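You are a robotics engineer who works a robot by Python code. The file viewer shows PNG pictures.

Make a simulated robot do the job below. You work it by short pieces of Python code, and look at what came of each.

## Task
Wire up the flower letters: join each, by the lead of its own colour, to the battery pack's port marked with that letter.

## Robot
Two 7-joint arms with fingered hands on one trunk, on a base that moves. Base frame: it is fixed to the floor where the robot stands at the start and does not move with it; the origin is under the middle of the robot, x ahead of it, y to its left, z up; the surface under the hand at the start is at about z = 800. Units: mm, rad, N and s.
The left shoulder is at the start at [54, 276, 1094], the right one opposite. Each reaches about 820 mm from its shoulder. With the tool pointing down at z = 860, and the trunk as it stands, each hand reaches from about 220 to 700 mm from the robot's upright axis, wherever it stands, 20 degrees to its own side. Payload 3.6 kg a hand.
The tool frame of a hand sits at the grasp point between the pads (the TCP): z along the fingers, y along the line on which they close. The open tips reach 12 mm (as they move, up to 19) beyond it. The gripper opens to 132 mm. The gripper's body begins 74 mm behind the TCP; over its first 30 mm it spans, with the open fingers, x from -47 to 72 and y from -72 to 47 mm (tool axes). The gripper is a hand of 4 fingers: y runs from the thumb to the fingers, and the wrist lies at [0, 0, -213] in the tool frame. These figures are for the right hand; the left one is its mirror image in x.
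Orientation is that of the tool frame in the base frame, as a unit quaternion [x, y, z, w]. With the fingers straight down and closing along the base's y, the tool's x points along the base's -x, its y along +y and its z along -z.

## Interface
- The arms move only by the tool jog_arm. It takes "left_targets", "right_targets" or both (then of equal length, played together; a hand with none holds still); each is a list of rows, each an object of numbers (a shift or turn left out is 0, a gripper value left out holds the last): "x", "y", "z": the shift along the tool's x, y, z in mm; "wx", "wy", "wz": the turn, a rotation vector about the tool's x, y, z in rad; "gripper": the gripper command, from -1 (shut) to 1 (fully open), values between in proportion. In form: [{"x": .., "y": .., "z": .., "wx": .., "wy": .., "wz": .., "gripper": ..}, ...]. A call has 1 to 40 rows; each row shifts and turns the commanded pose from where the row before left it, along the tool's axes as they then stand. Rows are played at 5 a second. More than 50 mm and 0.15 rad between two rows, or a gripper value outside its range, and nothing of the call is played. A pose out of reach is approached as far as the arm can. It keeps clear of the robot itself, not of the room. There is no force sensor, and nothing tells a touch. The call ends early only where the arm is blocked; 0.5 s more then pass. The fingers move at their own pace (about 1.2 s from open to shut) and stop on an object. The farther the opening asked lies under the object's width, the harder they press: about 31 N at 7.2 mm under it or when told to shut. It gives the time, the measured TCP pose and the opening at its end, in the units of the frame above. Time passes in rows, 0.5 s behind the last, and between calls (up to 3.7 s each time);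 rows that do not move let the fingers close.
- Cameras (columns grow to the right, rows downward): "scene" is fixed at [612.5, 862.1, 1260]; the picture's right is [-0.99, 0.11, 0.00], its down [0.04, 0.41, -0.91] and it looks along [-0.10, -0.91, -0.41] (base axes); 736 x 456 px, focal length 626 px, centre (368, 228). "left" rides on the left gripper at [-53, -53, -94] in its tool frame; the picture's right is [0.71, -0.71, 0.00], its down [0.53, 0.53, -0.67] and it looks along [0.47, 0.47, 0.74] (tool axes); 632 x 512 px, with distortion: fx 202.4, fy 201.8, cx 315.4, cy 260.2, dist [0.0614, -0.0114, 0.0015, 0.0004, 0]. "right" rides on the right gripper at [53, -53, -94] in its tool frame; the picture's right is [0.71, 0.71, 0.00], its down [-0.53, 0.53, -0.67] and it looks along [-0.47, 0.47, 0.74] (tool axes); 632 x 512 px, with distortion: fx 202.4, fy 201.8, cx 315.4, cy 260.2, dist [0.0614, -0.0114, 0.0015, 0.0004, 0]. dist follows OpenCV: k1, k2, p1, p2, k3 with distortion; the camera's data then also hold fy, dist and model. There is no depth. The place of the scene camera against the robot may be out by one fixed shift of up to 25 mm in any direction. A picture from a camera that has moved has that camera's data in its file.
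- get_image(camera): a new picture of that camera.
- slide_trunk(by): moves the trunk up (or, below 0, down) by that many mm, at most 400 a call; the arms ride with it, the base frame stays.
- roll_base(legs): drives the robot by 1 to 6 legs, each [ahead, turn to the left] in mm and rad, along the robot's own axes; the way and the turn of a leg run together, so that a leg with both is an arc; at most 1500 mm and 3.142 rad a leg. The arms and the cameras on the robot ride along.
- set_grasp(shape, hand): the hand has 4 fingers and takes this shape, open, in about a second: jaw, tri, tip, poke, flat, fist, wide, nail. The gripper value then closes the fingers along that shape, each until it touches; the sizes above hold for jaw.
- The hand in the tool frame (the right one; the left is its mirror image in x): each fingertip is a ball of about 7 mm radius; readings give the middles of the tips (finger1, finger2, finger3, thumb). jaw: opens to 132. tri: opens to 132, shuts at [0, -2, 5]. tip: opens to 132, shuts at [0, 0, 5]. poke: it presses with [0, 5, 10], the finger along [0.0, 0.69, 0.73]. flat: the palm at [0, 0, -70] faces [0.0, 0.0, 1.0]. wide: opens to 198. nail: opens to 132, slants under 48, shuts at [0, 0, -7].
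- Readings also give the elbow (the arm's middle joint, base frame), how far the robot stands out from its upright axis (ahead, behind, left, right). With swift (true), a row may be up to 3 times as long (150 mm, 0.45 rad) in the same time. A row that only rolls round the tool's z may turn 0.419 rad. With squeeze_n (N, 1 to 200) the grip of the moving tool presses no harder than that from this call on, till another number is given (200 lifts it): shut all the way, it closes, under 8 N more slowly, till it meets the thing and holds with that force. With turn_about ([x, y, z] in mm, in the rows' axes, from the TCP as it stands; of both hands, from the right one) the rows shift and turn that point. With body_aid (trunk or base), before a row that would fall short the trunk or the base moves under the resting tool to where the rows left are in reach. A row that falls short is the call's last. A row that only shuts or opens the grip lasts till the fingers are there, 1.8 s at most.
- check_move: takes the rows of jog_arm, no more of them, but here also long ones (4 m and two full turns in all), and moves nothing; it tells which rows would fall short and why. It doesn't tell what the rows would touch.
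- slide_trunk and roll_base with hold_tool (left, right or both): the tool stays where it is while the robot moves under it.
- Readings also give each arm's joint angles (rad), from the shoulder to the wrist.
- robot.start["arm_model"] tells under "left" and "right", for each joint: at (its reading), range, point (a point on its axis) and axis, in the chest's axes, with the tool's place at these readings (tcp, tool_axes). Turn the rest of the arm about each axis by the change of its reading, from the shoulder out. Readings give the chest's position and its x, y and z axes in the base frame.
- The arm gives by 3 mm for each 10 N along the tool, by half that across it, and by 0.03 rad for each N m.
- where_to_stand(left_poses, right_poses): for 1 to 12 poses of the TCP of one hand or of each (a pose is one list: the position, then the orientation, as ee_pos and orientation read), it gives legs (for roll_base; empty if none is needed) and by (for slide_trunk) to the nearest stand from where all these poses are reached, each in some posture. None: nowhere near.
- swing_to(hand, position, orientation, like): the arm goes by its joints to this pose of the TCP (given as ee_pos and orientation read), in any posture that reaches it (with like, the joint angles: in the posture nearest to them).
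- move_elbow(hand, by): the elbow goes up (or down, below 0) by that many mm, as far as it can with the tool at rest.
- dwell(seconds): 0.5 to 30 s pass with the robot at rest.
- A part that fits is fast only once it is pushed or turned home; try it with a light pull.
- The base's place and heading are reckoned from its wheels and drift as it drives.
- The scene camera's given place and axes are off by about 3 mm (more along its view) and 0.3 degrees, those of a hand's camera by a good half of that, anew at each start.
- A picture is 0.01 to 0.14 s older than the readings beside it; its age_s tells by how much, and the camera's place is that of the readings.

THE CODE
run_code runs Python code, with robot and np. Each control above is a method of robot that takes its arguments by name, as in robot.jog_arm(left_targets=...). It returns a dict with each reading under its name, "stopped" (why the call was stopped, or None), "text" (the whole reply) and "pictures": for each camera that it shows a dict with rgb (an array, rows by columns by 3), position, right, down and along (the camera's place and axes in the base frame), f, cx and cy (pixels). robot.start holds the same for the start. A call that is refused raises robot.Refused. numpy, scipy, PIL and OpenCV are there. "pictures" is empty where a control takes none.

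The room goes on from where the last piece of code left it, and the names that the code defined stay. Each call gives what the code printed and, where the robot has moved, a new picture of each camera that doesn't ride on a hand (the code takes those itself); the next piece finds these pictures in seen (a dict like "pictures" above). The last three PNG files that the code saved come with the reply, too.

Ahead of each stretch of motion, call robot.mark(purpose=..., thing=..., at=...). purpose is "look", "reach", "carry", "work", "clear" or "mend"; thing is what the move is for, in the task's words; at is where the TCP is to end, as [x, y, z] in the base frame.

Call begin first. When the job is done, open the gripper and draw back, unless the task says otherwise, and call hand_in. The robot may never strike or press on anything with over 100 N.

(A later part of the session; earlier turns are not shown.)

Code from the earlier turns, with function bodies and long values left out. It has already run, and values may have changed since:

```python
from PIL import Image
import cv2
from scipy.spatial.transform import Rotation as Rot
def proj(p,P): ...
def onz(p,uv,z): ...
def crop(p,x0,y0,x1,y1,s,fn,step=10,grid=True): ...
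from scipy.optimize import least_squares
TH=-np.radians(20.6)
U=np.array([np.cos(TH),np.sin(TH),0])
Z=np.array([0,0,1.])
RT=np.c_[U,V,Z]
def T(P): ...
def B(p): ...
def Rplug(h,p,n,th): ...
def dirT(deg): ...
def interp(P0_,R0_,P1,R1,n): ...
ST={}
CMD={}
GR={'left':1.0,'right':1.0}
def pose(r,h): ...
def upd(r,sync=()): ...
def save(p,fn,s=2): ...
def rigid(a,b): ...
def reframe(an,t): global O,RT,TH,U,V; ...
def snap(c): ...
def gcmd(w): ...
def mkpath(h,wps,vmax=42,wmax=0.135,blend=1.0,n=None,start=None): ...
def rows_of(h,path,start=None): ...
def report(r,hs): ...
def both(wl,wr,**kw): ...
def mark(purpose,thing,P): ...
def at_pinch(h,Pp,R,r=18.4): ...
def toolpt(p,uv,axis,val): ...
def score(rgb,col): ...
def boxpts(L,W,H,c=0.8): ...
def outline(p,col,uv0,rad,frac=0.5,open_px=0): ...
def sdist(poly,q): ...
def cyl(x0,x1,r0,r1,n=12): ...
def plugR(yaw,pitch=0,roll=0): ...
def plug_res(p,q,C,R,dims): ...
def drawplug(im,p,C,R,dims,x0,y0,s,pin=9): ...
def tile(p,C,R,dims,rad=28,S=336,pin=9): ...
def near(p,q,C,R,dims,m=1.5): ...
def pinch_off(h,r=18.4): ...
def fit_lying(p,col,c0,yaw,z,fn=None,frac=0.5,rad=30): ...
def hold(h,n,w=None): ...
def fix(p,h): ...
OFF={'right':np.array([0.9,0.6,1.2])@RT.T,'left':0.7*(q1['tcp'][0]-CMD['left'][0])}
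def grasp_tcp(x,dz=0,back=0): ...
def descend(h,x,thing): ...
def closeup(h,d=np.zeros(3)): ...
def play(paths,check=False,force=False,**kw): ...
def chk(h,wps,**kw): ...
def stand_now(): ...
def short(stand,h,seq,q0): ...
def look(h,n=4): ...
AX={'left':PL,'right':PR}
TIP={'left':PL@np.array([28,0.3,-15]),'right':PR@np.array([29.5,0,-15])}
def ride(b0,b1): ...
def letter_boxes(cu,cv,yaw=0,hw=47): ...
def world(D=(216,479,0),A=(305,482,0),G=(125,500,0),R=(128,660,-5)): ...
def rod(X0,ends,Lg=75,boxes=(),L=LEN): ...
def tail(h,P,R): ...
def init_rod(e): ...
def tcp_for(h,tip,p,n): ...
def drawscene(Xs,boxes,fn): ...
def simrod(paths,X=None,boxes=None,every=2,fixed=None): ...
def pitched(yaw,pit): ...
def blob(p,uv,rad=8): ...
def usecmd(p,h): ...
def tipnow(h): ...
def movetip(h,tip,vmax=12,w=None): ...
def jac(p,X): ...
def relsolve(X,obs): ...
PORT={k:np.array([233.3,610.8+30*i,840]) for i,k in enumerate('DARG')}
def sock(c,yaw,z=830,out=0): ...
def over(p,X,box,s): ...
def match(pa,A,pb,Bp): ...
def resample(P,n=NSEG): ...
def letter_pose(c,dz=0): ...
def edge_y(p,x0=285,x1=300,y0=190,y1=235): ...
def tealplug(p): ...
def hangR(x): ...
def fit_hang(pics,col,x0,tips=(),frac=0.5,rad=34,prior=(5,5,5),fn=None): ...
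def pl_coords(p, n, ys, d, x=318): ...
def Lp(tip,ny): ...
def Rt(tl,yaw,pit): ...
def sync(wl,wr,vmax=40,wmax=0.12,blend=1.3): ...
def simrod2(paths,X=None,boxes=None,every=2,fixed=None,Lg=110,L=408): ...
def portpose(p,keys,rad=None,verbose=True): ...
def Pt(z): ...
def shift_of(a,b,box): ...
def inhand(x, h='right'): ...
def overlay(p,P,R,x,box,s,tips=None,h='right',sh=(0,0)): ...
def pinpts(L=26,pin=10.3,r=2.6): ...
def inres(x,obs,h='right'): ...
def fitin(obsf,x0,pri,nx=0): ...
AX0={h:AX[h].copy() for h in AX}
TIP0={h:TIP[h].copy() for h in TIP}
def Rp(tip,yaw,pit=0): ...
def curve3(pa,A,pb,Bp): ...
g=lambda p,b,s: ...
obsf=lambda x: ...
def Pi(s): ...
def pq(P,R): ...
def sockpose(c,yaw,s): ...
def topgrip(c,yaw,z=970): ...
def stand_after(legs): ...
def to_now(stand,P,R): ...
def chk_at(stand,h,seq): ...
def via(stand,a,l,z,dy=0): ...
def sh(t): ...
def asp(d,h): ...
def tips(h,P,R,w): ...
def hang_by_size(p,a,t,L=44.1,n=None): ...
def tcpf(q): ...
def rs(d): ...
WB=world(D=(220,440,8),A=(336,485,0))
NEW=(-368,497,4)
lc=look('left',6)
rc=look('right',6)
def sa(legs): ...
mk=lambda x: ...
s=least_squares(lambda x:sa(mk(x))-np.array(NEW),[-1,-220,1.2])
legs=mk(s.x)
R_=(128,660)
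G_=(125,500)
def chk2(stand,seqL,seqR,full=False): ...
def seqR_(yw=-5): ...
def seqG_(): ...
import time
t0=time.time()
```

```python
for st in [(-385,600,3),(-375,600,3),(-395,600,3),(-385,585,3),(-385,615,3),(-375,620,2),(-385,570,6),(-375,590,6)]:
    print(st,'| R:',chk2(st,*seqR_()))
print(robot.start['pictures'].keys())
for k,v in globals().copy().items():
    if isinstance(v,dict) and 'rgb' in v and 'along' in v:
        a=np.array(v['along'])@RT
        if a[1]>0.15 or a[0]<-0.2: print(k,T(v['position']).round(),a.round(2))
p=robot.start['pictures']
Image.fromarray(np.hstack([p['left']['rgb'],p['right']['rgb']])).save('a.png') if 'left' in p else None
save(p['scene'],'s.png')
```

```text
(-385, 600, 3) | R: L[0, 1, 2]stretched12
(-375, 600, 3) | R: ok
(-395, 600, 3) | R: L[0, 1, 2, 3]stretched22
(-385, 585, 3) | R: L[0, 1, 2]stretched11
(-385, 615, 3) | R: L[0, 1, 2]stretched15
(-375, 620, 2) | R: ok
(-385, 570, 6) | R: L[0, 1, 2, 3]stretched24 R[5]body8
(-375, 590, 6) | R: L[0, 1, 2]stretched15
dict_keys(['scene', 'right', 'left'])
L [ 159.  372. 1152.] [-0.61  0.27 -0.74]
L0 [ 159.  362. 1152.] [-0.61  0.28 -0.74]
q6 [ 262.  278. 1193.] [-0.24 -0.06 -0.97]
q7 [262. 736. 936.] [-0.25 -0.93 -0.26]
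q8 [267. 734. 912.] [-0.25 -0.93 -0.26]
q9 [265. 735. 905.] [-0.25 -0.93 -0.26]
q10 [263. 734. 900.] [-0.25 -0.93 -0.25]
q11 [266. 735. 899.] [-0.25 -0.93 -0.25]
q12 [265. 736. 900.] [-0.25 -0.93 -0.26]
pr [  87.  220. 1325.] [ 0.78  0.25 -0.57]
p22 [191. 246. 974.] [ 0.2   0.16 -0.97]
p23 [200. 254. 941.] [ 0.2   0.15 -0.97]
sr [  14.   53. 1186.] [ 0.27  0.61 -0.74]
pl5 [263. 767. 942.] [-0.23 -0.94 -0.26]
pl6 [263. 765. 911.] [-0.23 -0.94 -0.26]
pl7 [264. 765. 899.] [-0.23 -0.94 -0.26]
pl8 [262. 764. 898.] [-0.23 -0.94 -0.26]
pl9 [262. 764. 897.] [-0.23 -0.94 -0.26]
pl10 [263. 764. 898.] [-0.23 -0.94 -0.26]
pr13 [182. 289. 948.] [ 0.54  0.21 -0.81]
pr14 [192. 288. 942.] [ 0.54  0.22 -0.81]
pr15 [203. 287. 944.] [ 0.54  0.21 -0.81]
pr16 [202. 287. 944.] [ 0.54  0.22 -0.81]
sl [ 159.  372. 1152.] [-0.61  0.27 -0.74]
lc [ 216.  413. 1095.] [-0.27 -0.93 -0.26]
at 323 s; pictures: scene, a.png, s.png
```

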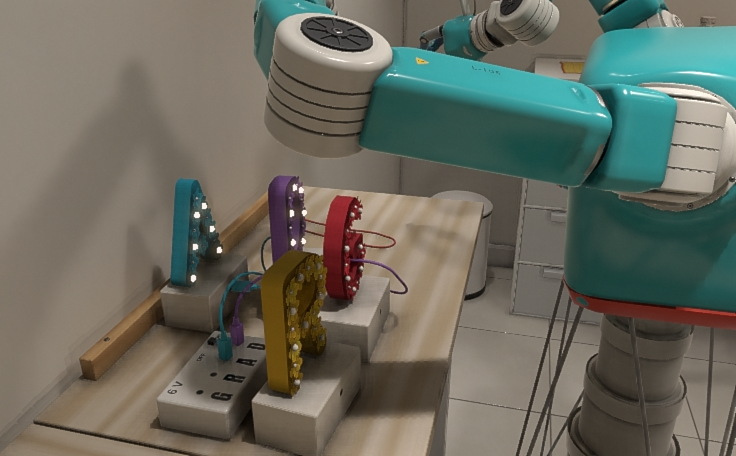

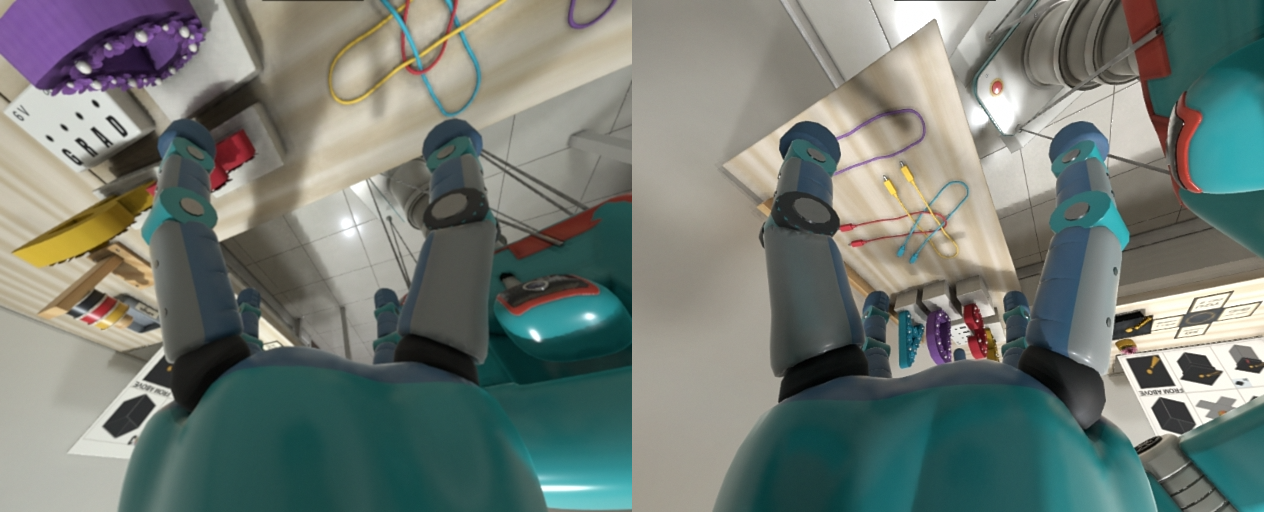

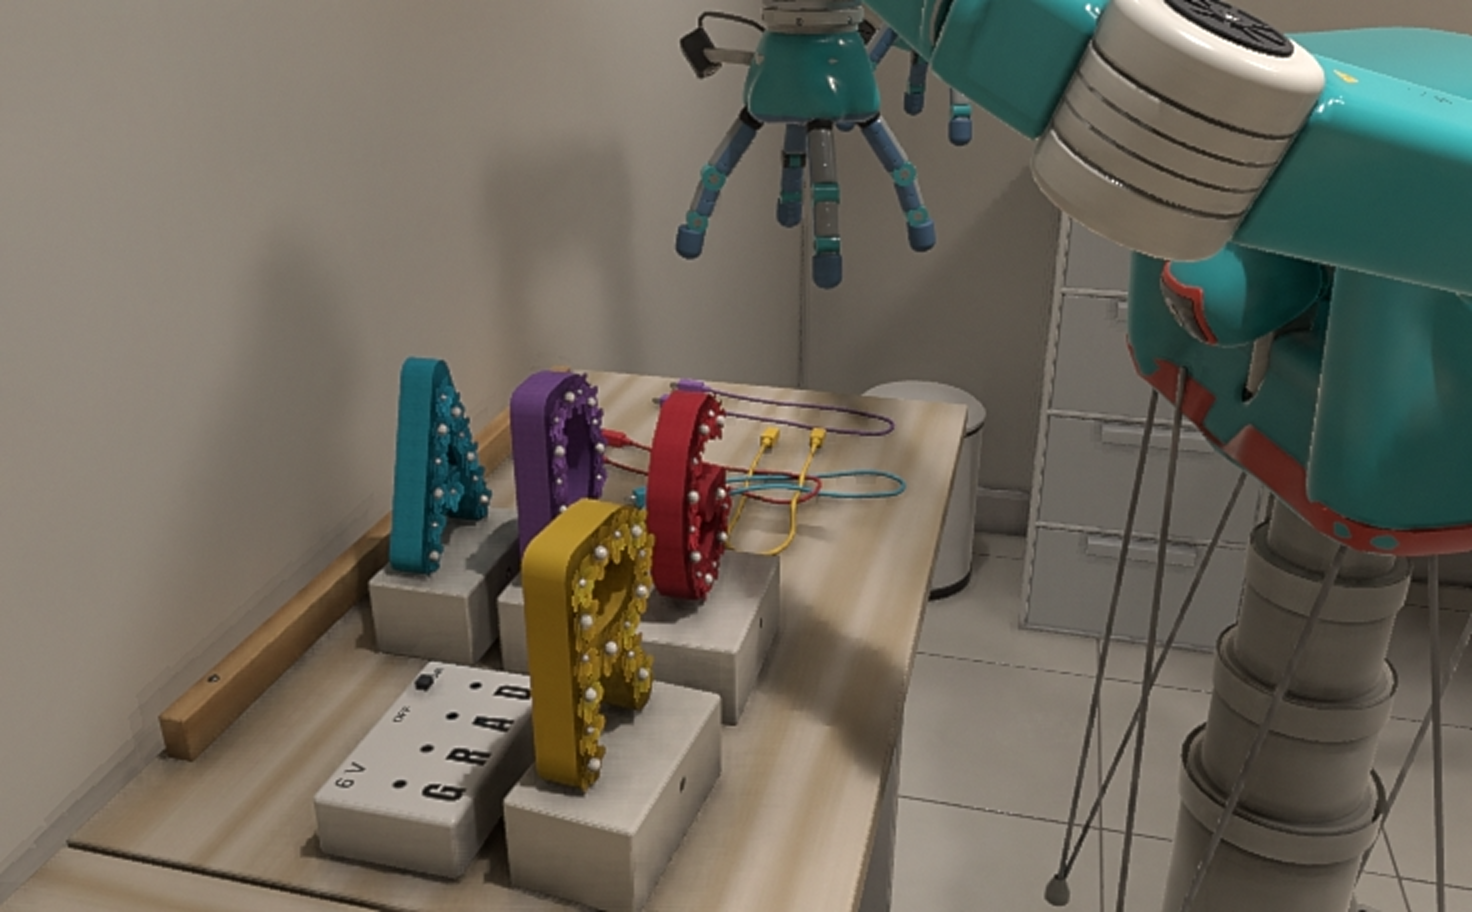

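```python
def seqR_(yw=-5,n=95):
    W=Rp([45,500,960],-15)
    L=[Lp([233,671,1020],n),Lp([233,671,822],n),Lp([233,680,1020],n),topgrip(R_,-5,1040),topgrip(R_,yw),topgrip(R_,yw),topgrip(R_,yw)]
    Rr=[Rp([60,480,1050],-15),W,W,W,Rp([60,560,880],yw),sockpose(R_,yw,-20),sockpose(R_,yw,15)]
    return L,Rr
for st in [(-385,605,3),(-395,605,3),(-370,605,3),(-385,585,3),(-385,625,3),(-385,605,0),(-385,605,6),(-370,590,1)]:
    print(st,'| R:',chk2(st,*seqR_()))
p=dict(robot.start['pictures']['left']); 
for k in ('position','right','down','along'): p[k]=np.array(p[k],float)
im=cv2.resize(p['rgb'],None,fx=3,fy=3,interpolation=cv2.INTER_CUBIC).copy()
for c,col in (((-385,605),(255,0,0)),((-267,284),(0,255,0))):
    pts=[B([c[0]+330*np.cos(a),c[1]+330*np.sin(a),0]) for a in np.linspace(0,2*np.pi,80)]
    for uv in proj(p,pts): cv2.circle(im,(int(uv[0]*3),int(uv[1]*3)),2,col,-1)
Image.fromarray(im[400:1250,500:1400]).save('a.png')
print(T(onz(p,(343,308),0)))
```

```text
(-385, 605, 3) | R: ok
(-395, 605, 3) | R: ok
(-370, 605, 3) | R: ok
(-385, 585, 3) | R: ok
(-385, 625, 3) | R: ok
(-385, 605, 0) | R: ok
(-385, 605, 6) | R: ok
(-370, 590, 1) | R: R[5]body8
[-1462.6    787.95     0.  ]
at 326 s; pictures: scene, a.png
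```

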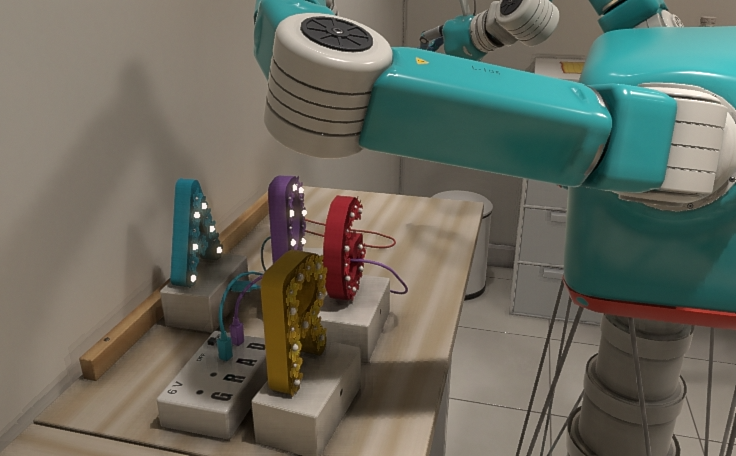

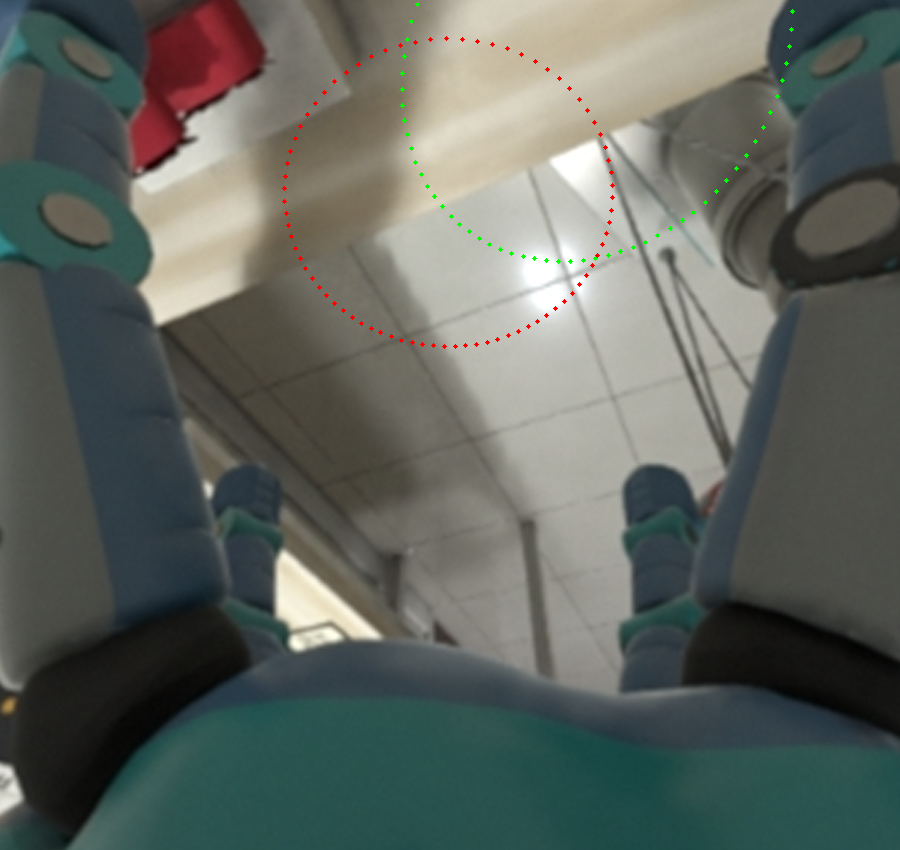

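```python
for st in [(-375,510,4),(-395,510,4),(-375,510,10),(-395,510,10),(-375,510,16),(-395,510,16),(-415,510,10),(-395,510,10,100),(-395,510,10,-80)]:
    print(st,' | '.join(f"{yw}: "+chk2(st,*seqR_(yw,102)) for yw in (-5,3,10)))
```

```text
(-375, 510, 4) -5: R[4, 5, 6]body49 | 3: R[5]body58 | 10: R[5]body34
(-395, 510, 4) -5: R[5, 6]body28 | 3: R[5]body58 | 10: R[5]body22
(-375, 510, 10) -5: R[5]body46 | 3: R[5]body25 | 10: ok
(-395, 510, 10) -5: L[0, 2]stretched14 R[5]body38 | 3: L[0, 2]stretched14 R[5]body35 | 10: L[0, 2]stretched14
(-375, 510, 16) -5: L[0, 1, 2, 3]stretched21 | 3: L[0, 1, 2, 3]stretched21 | 10: L[0, 1, 2, 3]stretched21
(-395, 510, 16) -5: L[0, 1, 2, 3]stretched44 | 3: L[0, 1, 2, 3]stretched44 | 10: L[0, 1, 2, 3]stretched44
(-415, 510, 10) -5: L[0, 1, 2, 3]stretched36 R[5]body38 | 3: L[0, 1, 2, 3]stretched36 R[5]body25 | 10: L[0, 1, 2, 3]stretched36
(-395, 510, 10, 100) -5: L[1, 2]stretched57 R[5]body46 | 3: L[1, 2]stretched57 R[5]body35 | 10: L[1, 2]stretched57
(-395, 510, 10, -80) -5: L[0, 1, 2, 3]stretched38 R[5]body18 | 3: L[0, 1, 2, 3]stretched38 R[5]body43 | 10: L[0, 1, 2, 3]stretched38
at 330 s; pictures: scene
```

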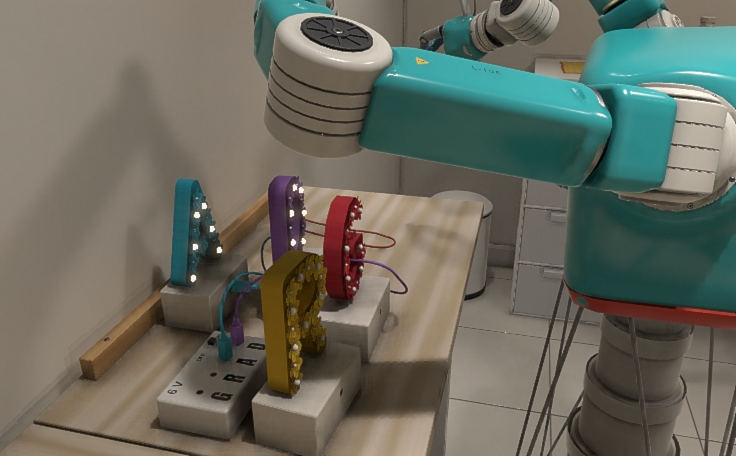

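```python
def seqR_(yw=-5,n=95,back=15):
    W=Rp([45,500,960],0)
    L=[Lp([215,671,1010],n),Lp([233,671,822],n),Lp([215,680,1010],n),topgrip(R_,-5,1020),topgrip(R_,yw),topgrip(R_,yw),topgrip(R_,yw)]
    Rr=[Rp([60,480,1050],-5),W,W,W,Rp([70,580,870],yw+5),sockpose(R_,yw,-back),sockpose(R_,yw,15)]
    return L,Rr
for h in (12,15,18,21):
    print(h,' | '.join(f"{u}: "+chk2((u,505,h),*seqR_(-5,105)) for u in (-330,-345,-360,-375)))
```

```text
12 -330: R[1, 2, 4, 5]body4 | -345: R[5]body78 | -360: R[5]body58 | -375: R[5]body58
15 -330: R[1, 2, 3, 4, 5]body17 | -345: R[5]body47 | -360: R[5]body47 | -375: R[5]body36
18 -330: R[1, 2, 3, 4, 5]body39 | -345: R[5]body24 | -360: R[5]body24 | -375: L[1, 2]stretched71 R[5]body23
21 -330: R[1, 2, 3, 4, 5]body12 | -345: R[1, 2, 3, 4, 5]body6 | -360: L[1]stretched71 R[4]body47 | -375: L[0, 1, 2, 3]stretched20
at 334 s; pictures: scene
```

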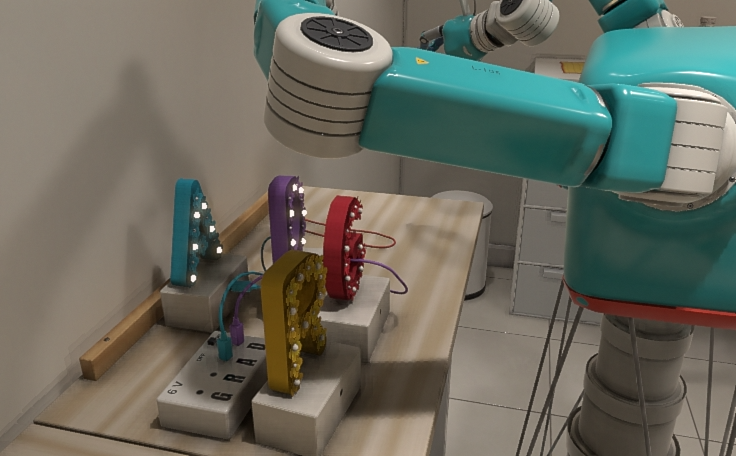

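```python
def Rr(tip,yaw,roll=0,pit=0):
    p,n=pitched(yaw,pit); s=np.cross(p,n); a=np.radians(roll)
    return tcp_for('right',np.array(tip,float),p,n*np.cos(a)+s*np.sin(a))
def sockp(c,yaw,s,roll): return Rr(sock(c,yaw,837,-s),yaw,roll)
P,R=sockp(R_,-5,0,45); print(T(P),T(P-213*R[:,2]))
def seqR_(roll=45,n=95,back=25,yw=-5):
    W=Rr([50,500,960],-10,roll)
    L=[Lp([233,671,1020],n),Lp([233,671,822],n),Lp([233,680,1020],n),topgrip(R_,-5,1040),topgrip(R_,yw),topgrip(R_,yw),topgrip(R_,yw)]
    Rq=[Rr([60,480,1050],-15,roll/2),W,W,W,Rr([60,580,870],yw,roll),sockp(R_,yw,-back,roll),sockp(R_,yw,15,roll)]
    return L,Rq
for st in [(-368,497,4),(-350,497,4),(-385,497,4),(-368,480,0),(-368,505,8)]:
    print(st,' | '.join(f"{ro}: "+chk2(st,*seqR_(ro)) for ro in (25,35,45,55)))
```

```text
[ 63.82 654.97 847.61] [-121.29  588.82  929.64]
(-368, 497, 4) 25: R[5]body47 | 35: R[5]body45 | 45: R[5]body22 | 55: ok
(-350, 497, 4) 25: R[4, 5]body35 | 35: R[4, 5]body58 | 45: R[4, 5, 6]body19 | 55: R[4, 5, 6]body59
(-385, 497, 4) 25: R[5]body47 | 35: R[5]body24 | 45: ok | 55: ok
(-368, 480, 0) 25: R[5, 6]body92 | 35: R[5]body77 | 45: R[5]body69 | 55: R[4]body43
(-368, 505, 8) 25: R[5]body22 | 35: ok | 45: R[4, 5, 6]body59 | 55: R[1, 2, 3, 4, 5, 6]shoulder)45
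at 338 s; pictures: scene
```

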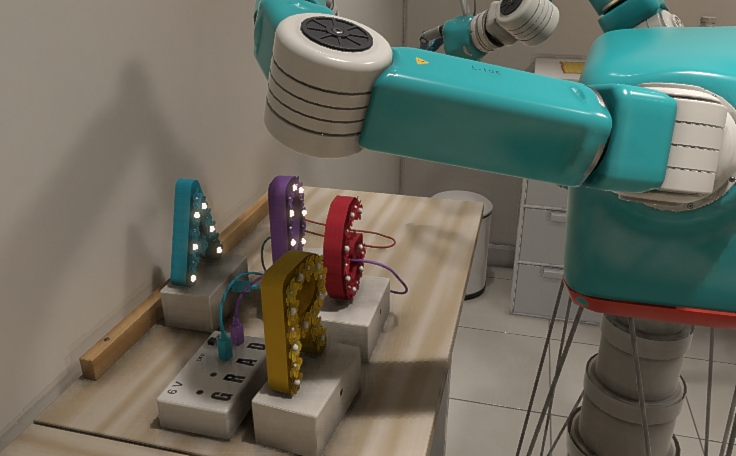

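```python
AX['right']=AX0['right']@Rot.from_euler('y',-8,degrees=True).as_matrix()
print(np.degrees(np.arccos(AX['right'][2,0])))
TIP['right']=AX['right']@np.array([27.0,0,-13.5]); print(TIP['right'],TIP0['right']@AX0['right'])
rcu=usecmd(rc,'right'); P,R=CMD['right']
print(proj(rcu,[P+R@(TIP['right']-AX['right'][:,0]*s) for s in (0,44.1)]))
for st in [(-385,500,5),(-372,500,5),(-398,500,5),(-385,485,5),(-385,512,5),(-385,500,2),(-385,500,8)]:
    print(st,' | '.join(f"{ro}: "+chk2(st,*seqR_(ro,100,18)) for ro in (35,45,55)))
```

```text
41.0
[ 5.32 -5.32 29.23] [ 29.5  -0.  -15. ]
[[314.31 213.69]
 [314.21 279.28]]
(-385, 500, 5) 35: ok | 45: ok | 55: ok
(-372, 500, 5) 35: ok | 45: ok | 55: R[1, 2, 3, 4, 5, 6]shoulder)32
(-398, 500, 5) 35: ok | 45: ok | 55: ok
(-385, 485, 5) 35: ok | 45: ok | 55: ok
(-385, 512, 5) 35: ok | 45: ok | 55: R[1, 2, 3, 4, 5, 6]shoulder)33
(-385, 500, 2) 35: ok | 45: ok | 55: ok
(-385, 500, 8) 35: ok | 45: ok | 55: R[1, 2, 3, 4, 5, 6]shoulder)33
at 342 s; pictures: scene
```

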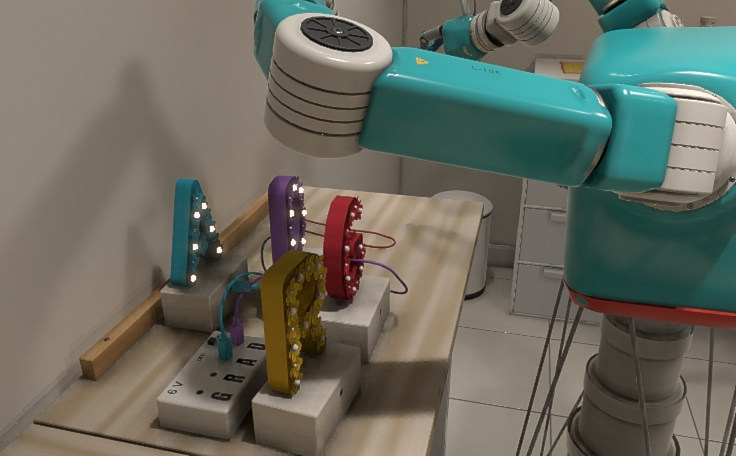

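```python
def seqG_(roll=0,n=100):
    W=Rr([50,520,960],-10,roll)
    L=[Lp([233,701,1020],n),Lp([233,701,822],n),Lp([233,710,1020],n),topgrip(G_,0,1060),topgrip(G_,0),topgrip(G_,0)]
    Rq=[Rr([60,480,1050],-15,roll),W,W,Rr([60,500,870],0,roll),sockp(G_,0,-18,roll),sockp(G_,0,15,roll)]
    return L,Rq
def seqP_():
    Rg=Rplug('right',dirT(-16),Z,np.radians(41)); Pg=B([337,205,819])
    home=Lp([70,600,1025],95)
    L=[home,home,home,home,Lp([130,380,900],95),Lp([130,330,870],95)]
    Rq=[(Pg+Z*200-U*100,Rg),(Pg,Rg),(Pg+Z*150-U*100,Rg),Rr([200,290,1340],-20,0,-42),Rr([200,290,1340],-20,0,-42),Rr([200,290,1340],-20,0,-42)]
    return L,Rq
for st in [(-385,495,4),(-372,495,4),(-398,495,4),(-385,505,6),(-385,485,2)]:
    print(st,'G:',' | '.join(f"{ro}: "+chk2(st,*seqG_(ro)) for ro in (0,25)),' pick:',chk2(st,*seqP_()))
```

```text
(-385, 495, 4) G: 0: ok | 25: ok  pick: ok
(-372, 495, 4) G: 0: ok | 25: ok  pick: ok
(-398, 495, 4) G: 0: L[3]body7 | 25: L[3]body7  pick: ok
(-385, 505, 6) G: 0: L[3]body20 | 25: L[3]body20  pick: ok
(-385, 485, 2) G: 0: ok | 25: ok  pick: ok
at 345 s; pictures: scene
```

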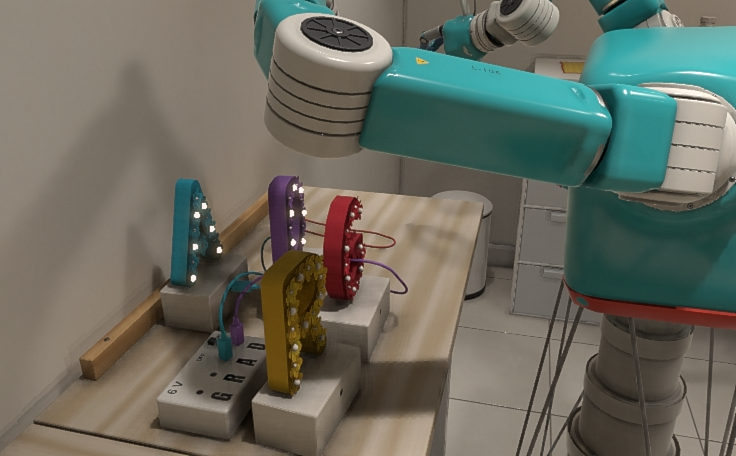

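```python
sc=look('scene'); im=cv2.resize(sc['rgb'],None,fx=3,fy=3,interpolation=cv2.INTER_CUBIC).copy()
iml=cv2.resize(lc['rgb'],None,fx=3,fy=3,interpolation=cv2.INTER_CUBIC).copy()
s0=stand_now()
for rr,col in ((120,(0,255,0)),(160,(255,255,0)),(200,(255,0,0))):
    pts=[B([s0[0]+rr*np.cos(a),s0[1]+rr*np.sin(a),750]) for a in np.linspace(0,2*np.pi,90)]
    for uv in proj(sc,pts): cv2.circle(im,(int(uv[0]*3),int(uv[1]*3)),2,col,-1)
    for uv in proj(lc,pts): cv2.circle(iml,(int(uv[0]*3),int(uv[1]*3)),2,col,-1)
Image.fromarray(np.hstack([im[700:1368,1400:2208],iml[:668,:800]])).save('a.png')
```

```text
at 348 s; pictures: a.png
```

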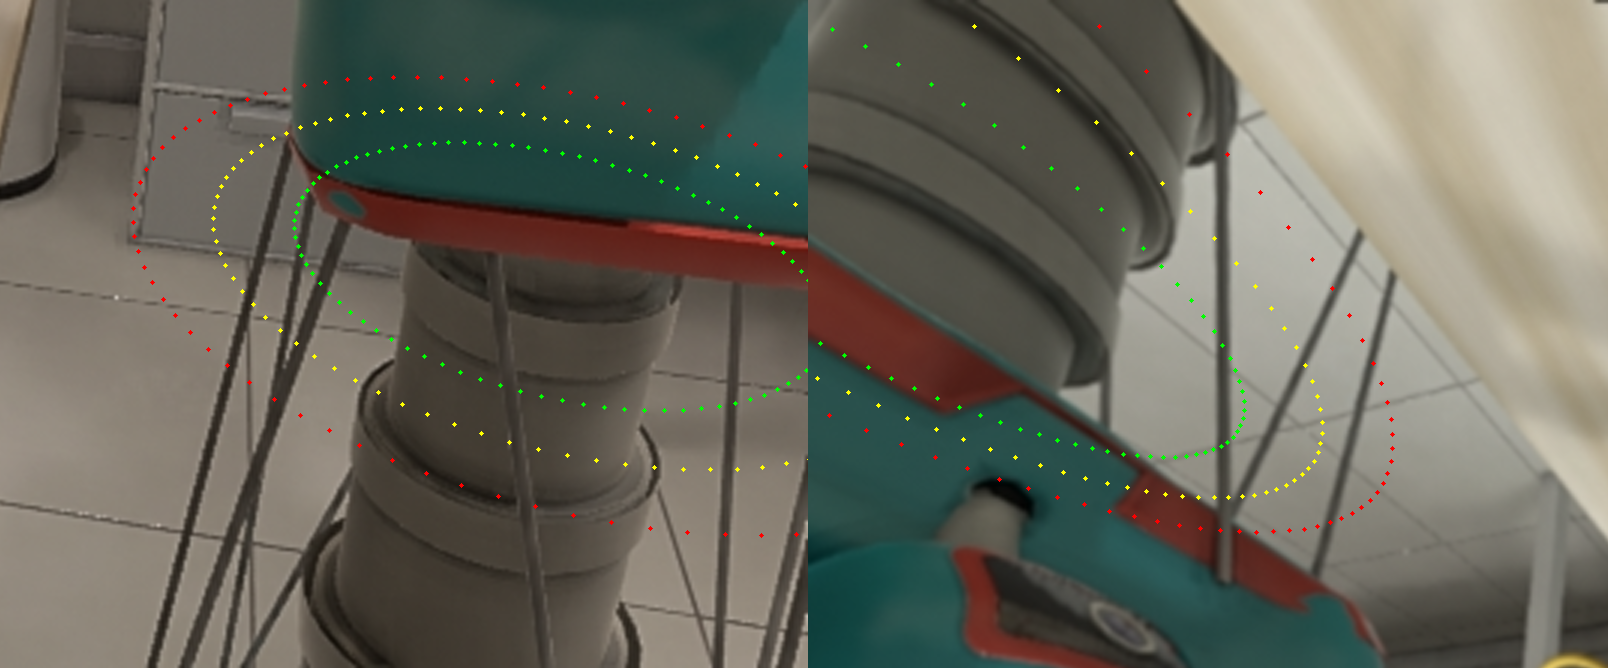

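```python
print('leg right',T(onz(rc,(520,386),0)))
NEW=(-382,486,4)
mk=lambda x:[[-30,x[0]],[x[1],0],[-50,x[2]]]
s=least_squares(lambda x:sa(mk(x))-np.array(NEW),[-1,-220,1.2]); legs=[[float(round(a,1)),float(round(b,3))] for a,b in mk(s.x)]; print(legs,sa(legs))
b0=ST['r']['robot x, y, heading']; before={h:(pose(ST['r'],h),CMD[h]) for h in CMD}
s0=stand_now(); M=Rot.from_euler('z',NEW[2]-s0[2],degrees=True).as_matrix()
mark('carry','yellow lead',B([NEW[0],NEW[1],0])+M@(CMD['left'][0]-B([s0[0],s0[1],0])))
r=upd(robot.roll_base(legs=legs)); print(r['text'][:400])
b1=r['robot x, y, heading']; print(b0,b1,stand_now())
for h in OFF: OFF[h]=np.zeros(3)
ride(b0,b1); report(r,['left','right'])
```

```text
leg right [-595.21 -642.04    0.  ]
[[-30.0, -1.126], [-167.2, 0.0], [-50.0, 1.31]] [-381.99  485.97    4.  ]
time: 362.5
left_ee_pos: [510.3, 251.9, 1057.3]
left_orientation: [0.765, -0.579, 0.039, 0.279]
left_finger_gap: 18.3
left_shape: jaw
left_fingertips: [[14.6, 0.2, -16.0], [0.6, 15.3, 3.4], [10.8, 0.1, 2.7], [-0.2, -0.6, -3.6]]
left_joint angles: [1.641, 0.932, -1.03, 1.662, -1.033, 1.374, 1.752]
left_elbow: [511.3, 625.7, 1153.3]
right_ee_pos: [385.8, 39.5, 1084.1]
right_orientation: [-0.573, 0.6
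[92.9, 119.5, -0.49] [60.7, 335.6, -0.335] (np.float64(-376.0529960229358), np.float64(473.51941877722885), np.float64(2.334177306942948))
left tcp [  72.9   560.64 1057.3 ] err [ 6.28 -2.93  2.7 ] rot [ 5. -1. -1.] gap 18.3 q [ 1.64  0.93 -1.03  1.66 -1.03  1.37  1.75] el [ -63.  909. 1153.]
right tcp [  35.02  317.38 1084.1 ] err [ 6.12 -0.69 -0.55] rot [-1.  0. -1.] gap 6.1 q [ 2.53  0.73 -1.86  2.39  1.39 -1.72 -1.42] el [-121.  180. 1351.]
at 362 s; pictures: scene
```

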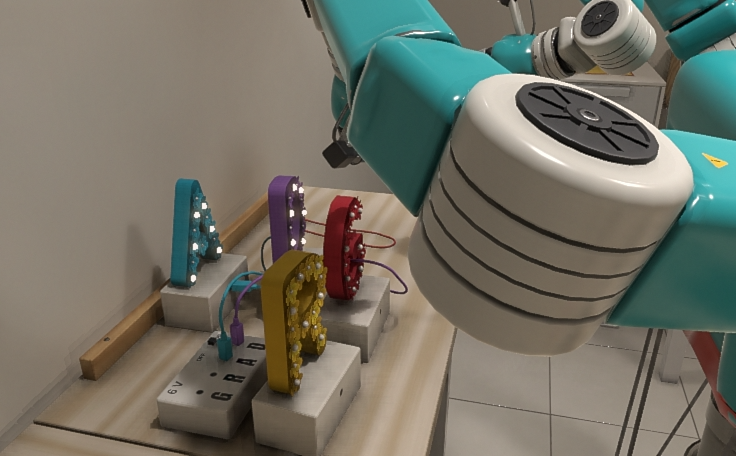

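```python
lc=look('left',6); rc=look('right',6); sc=look('scene')
for h,p in (('left',lc),('right',rc)): print(h,T(p['tcp'][0]),T(pose(ST['r'],h)[0]),T(CMD[h][0]))
save(lc,'l.png'); save(rc,'r.png')
```

```text
left [  72.87  559.98 1057.21] [  72.9   560.64 1057.3 ] [  66.62  563.58 1054.6 ]
right [  34.66  317.08 1084.15] [  35.02  317.38 1084.1 ] [  28.91  318.06 1084.65]
at 362 s; pictures: l.png, r.png
```

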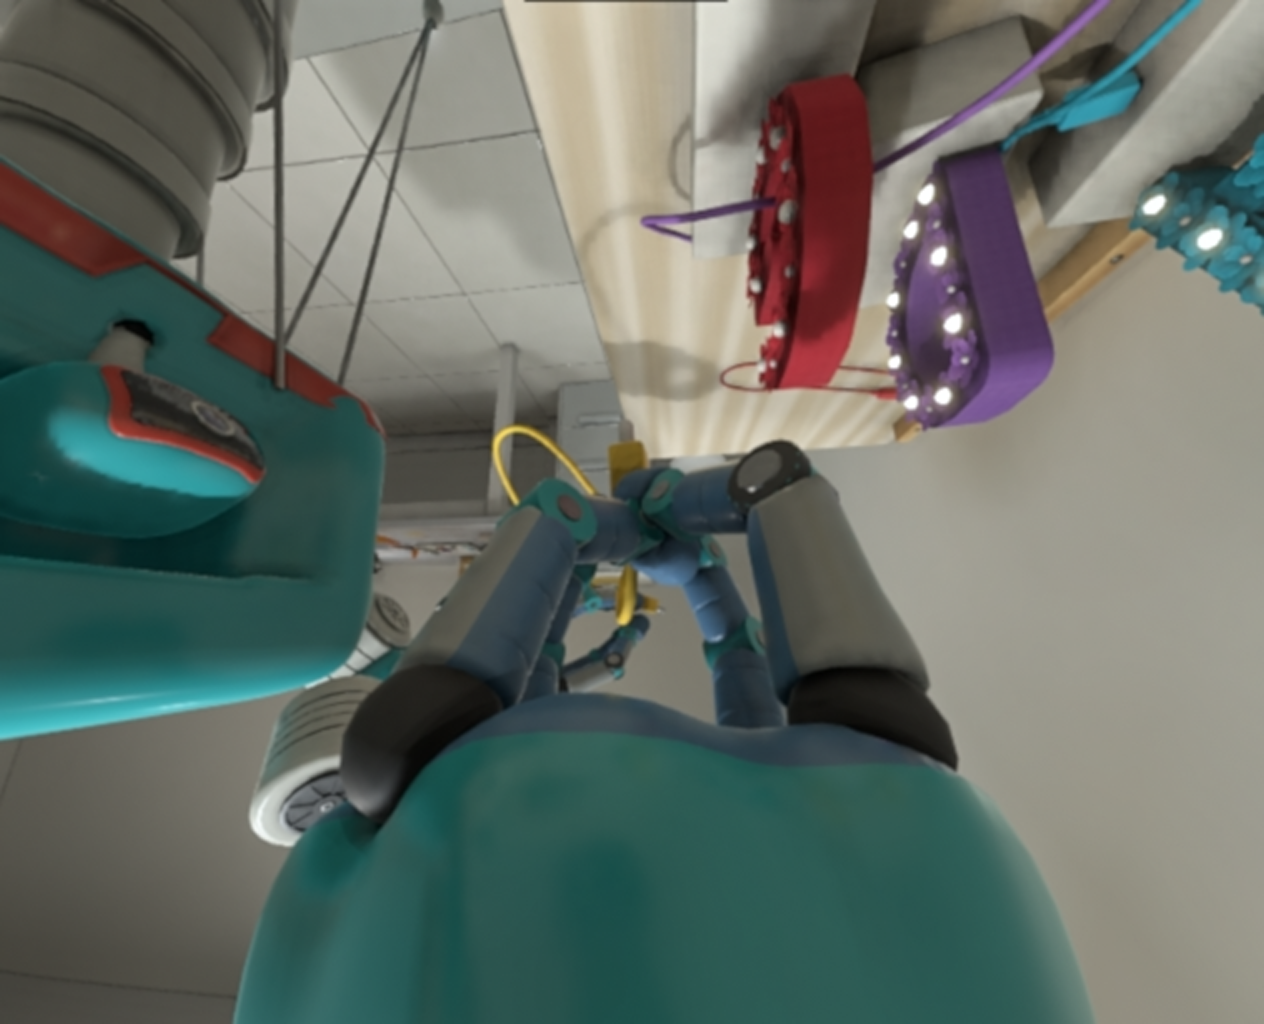

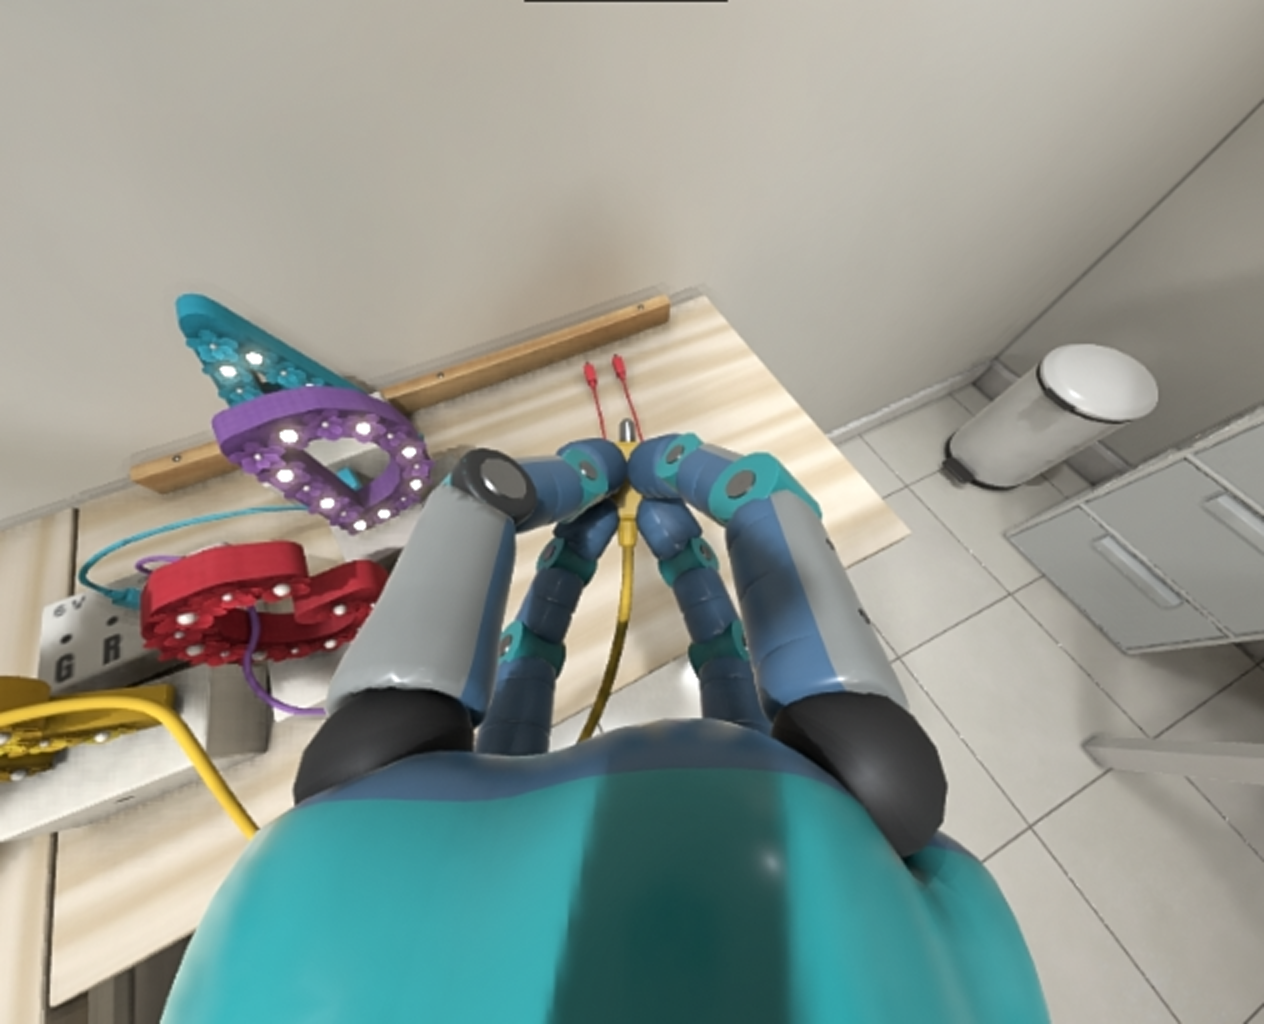

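```python
ims=[]
def til(p,c,r=14,s=11):
    x0,y0=int(c[0])-r,int(c[1])-r; x0=max(x0,0); y0=min(y0,p['rgb'].shape[0]-2*r); return crop(p,x0,y0,x0+2*r,y0+2*r,s,'x.png',5)
row1=np.hstack([til(rc,c) for c in [(33,319),(56,311),(25,503),(455,266),(352,148)]])
row2=np.hstack([til(rc,c) for c in [(320,153),(220,187),(88,229),(295,187),(309,182)]])
row3=np.hstack([til(rcu,c) for c in [(222,220),(78,289),(269,203),(192,264),(20,320)]])
Image.fromarray(np.vstack([row1,row2,row3])).save('a.png')
```

```text
at 362 s; pictures: x.png, a.png
```

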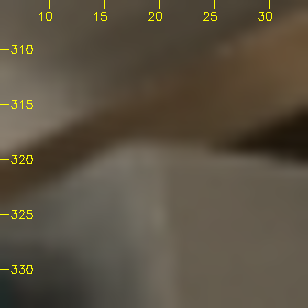

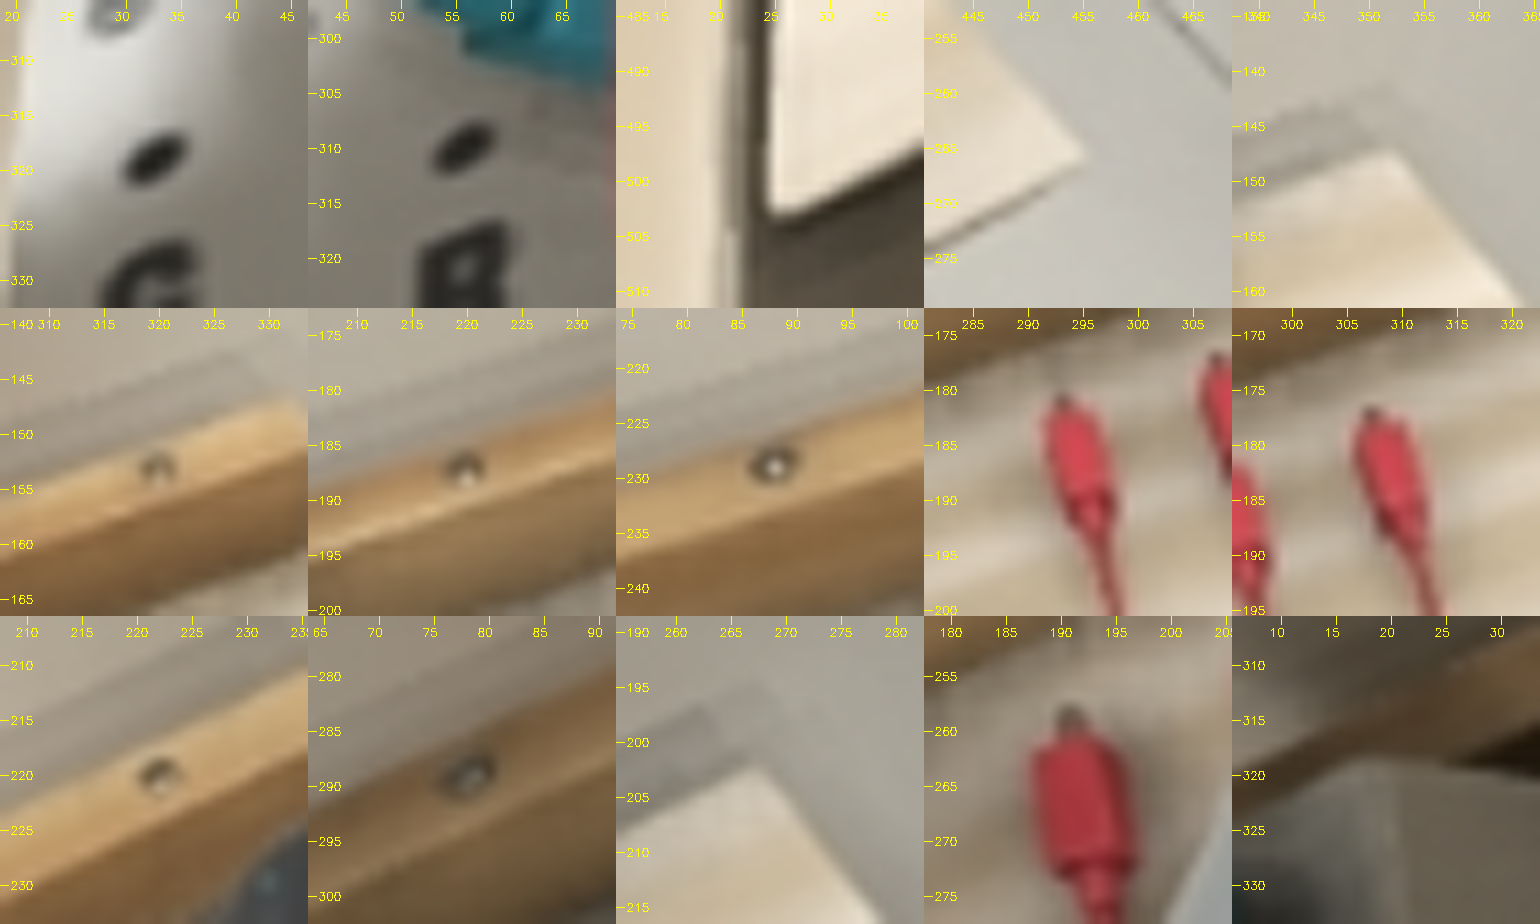

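```python
new={'G':((32.6,319),840),'R':((55.6,310),840),'fl':((24.3,503.5),800),'fr':((455.3,265.8),800),'br':((352.2,147),800),'s1':((320,153.1),825),'s2':((220,187.2),825),'s3':((88,228.8),825),'r2':((293.2,181),806)}
N={k:T(onz(rc,*v)) for k,v in new.items()}
old={'s1':((222,220.2),825),'s2':((78,289.1),825),'br':((267.7,202),800),'r2':((191,258.6),806)}
Od={k:T(onz(rcu,*v)) for k,v in old.items()}; Od['G']=np.array(PORT['G']); Od['R']=np.array(PORT['R'])
for k in N: print(k,N[k].round(1),Od.get(k))
im=cv2.resize(sc['rgb'],None,fx=1,fy=1)
print('s3 scene',T(onz(sc,(106.5,339),825)))
ks=list(Od); an,t=rigid([Od[k][:2] for k in ks],[N[k][:2] for k in ks])
```

```text
G [238.5 712.9 840. ] [233.3 700.8 840. ]
R [238.7 682.8 840. ] [233.3 670.8 840. ]
fl [  5.  751.4 800. ] None
fr [  7.1   8.9 800. ] None
br [415.6   9.1 800. ] [407.08  -1.74 800.  ]
s1 [406.  116.4 825. ] [397.52 110.43 825.  ]
s2 [405.3 379.9 825. ] [401.   377.05 825.  ]
s3 [405.7 645.  825. ] None
r2 [368.  211.7 806. ] [361.42 203.16 806.  ]
s3 scene [397.88 621.77 825.  ]
rigid 0.12157683761899327 [7.16 7.99] 5.95907563806162
at 362 s; pictures: none, as the robot has not moved
```

```python
reframe(np.radians(0.2),(7.7,10.2))
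for h,p in (('left',lc),('right',rc)): CMD[h]=(p['tcp'][0].copy(),CMD[h][1]); report(ST['r'],[h])
for k,v in new.items(): print(k,T(onz(rc,*v)).round(1),Od.get(k))
st=stand_now(); print(st)
for n in (88,100):
  print(n,' | '.join(f"{ro}: "+chk2(st,*seqR_(ro,n,18)) for ro in (35,45,52,60)))
print('G:',' | '.join(f"{ro}: "+chk2(st,*seqG_(ro)) for ro in (0,25)),' pick:',chk2(st,*seqP_()))
```

```text
left tcp [  67.12  550.21 1057.3 ] err [0.03 0.67 0.09] rot [ 5. -1. -1.] gap 18.3 q [ 1.64  0.93 -1.03  1.66 -1.03  1.37  1.75] el [ -68.  899. 1153.]
right tcp [  28.4   307.08 1084.1 ] err [ 0.36  0.29 -0.05] rot [-1.  0. -1.] gap 6.1 q [ 2.53  0.73 -1.86  2.39  1.39 -1.72 -1.42] el [-128.  170. 1351.]
G [233.3 701.9 840. ] [233.3 700.8 840. ]
R [233.3 671.8 840. ] [233.3 670.8 840. ]
fl [ -0.1 741.2 800. ] None
fr [ -0.6  -1.3 800. ] None
br [407.9  -2.5 800. ] [407.08  -1.74 800.  ]
s1 [398.7 104.8 825. ] [397.52 110.43 825.  ]
s2 [398.9 368.3 825. ] [401.   377.05 825.  ]
s3 [400.2 633.4 825. ] None
r2 [361.  200.2 806. ] [361.42 203.16 806.  ]
(np.float64(-382.1333714835046), np.float64(464.65614401544104), np.float64(2.1341773069429477))
88 35: R[5]body19 | 45: ok | 52: ok | 60: ok
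100 35: R[5]body21 | 45: ok | 52: ok | 60: ok
G: 0: ok | 25: ok  pick: ok
at 362 s; pictures: scene
```

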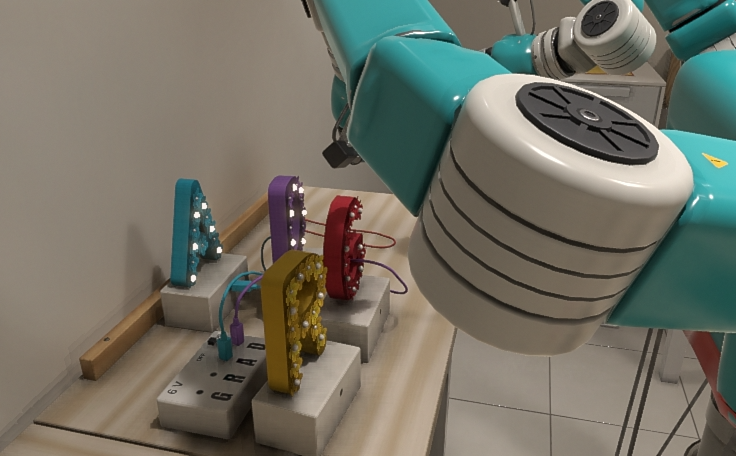

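```python
iml=cv2.resize(lc['rgb'],None,fx=2,fy=2).copy(); imr=cv2.resize(rc['rgb'],None,fx=2,fy=2).copy()
e=[tail(h,*CMD[h]) for h in ('left','right')]
for Lg,col in ((55,(255,0,0)),(70,(0,255,0)),(85,(0,0,255))):
    X0=init_rod(e); X0[2:-2,2]-=60*np.sin(np.linspace(0,np.pi,len(X0)-4))
    X=rod(X0,e,Lg,(),408); print(Lg,X[:,2].min().round(),X[:,2].max().round())
    for p,im in ((lc,iml),(rc,imr)):
        for uv in proj(p,[B(x) for x in X]): cv2.circle(im,(int(uv[0]*2),int(uv[1]*2)),3,col,-1)
Image.fromarray(np.hstack([iml[300:800,400:800],imr[500:1000,0:800]])).save('a.png')
```

```text
55 949.0 1091.0
70 977.0 1100.0
85 1011.0 1111.0
at 362 s; pictures: a.png
```

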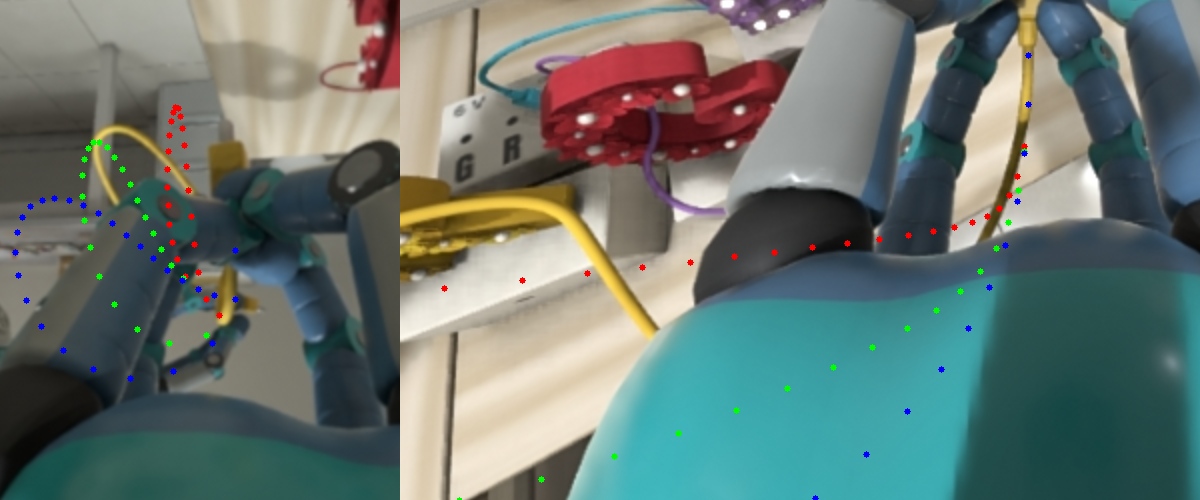

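```python
e=[tail(h,*CMD[h]) for h in ('left','right')]; X0=init_rod(e); X0[2:-2,2]-=60*np.sin(np.linspace(0,np.pi,len(X0)-4)); Xn=rod(X0,e,68,(),408)
def Rrt(tl,yaw,roll=0,pit=0):
    p,n=pitched(yaw,pit); return Rr(np.array(tl,float)+43*(p@RT),yaw,roll,pit)
print(e)
wl=[Lp([150,625,1045],88),Lp([233,671,1020],88),Lp([233,671,900],88)]
wr=[Rrt([-5,400,1085],-35,10,0),Rrt([10,440,1085],-35,20,0),Rrt([20,455,1000],-35,30,0)]
pp=sync(wl,wr,vmax=30); play(pp,check=True)
Xs=simrod2(pp,X=Xn,boxes=WB,Lg=68); drawscene(Xs,WB,'a.png'); print(Xs[-1][::2].round())
```

```text
[(array([  64.74,  534.73, 1070.61]), array([-0.,  0.,  1.])), (array([  18.18,  311.78, 1066.37]), array([-0.85,  0.43, -0.31]))]
15 rows: every row is in reach
left fingertips at the last pose, as now bent (base frame): [[726.0, 314.0, 950.0], [703.0, 313.0, 934.0], [721.0, 309.0, 933.0], [718.0, 321.0, 933.0]]
right fingertips at the last pose, as now bent (base frame): [[434.0, 152.0, 1009.0], [432.0, 162.0, 997.0], [446.0, 171.0, 1006.0], [444.0, 158.0, 1016.0]]
dist [228. 232. 240. 250. 262. 275. 288. 302. 315. 319. 316. 313. 310. 309.
 309.]
[[ 233.  671.  943.]
 [ 227.  668.  973.]
 [ 205.  655.  990.]
 [ 178.  639.  995.]
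 [ 151.  624.  992.]
 [ 124.  610.  981.]
 [  99.  597.  967.]
 [  74.  584.  955.]
 [  48.  567.  949.]
 [  23.  548.  951.]
 [   4.  526.  962.]
 [  -6.  502.  978.]
 [  -2.  476.  995.]
 [  20.  455. 1000.]]
at 362 s; pictures: scene, a.png
```

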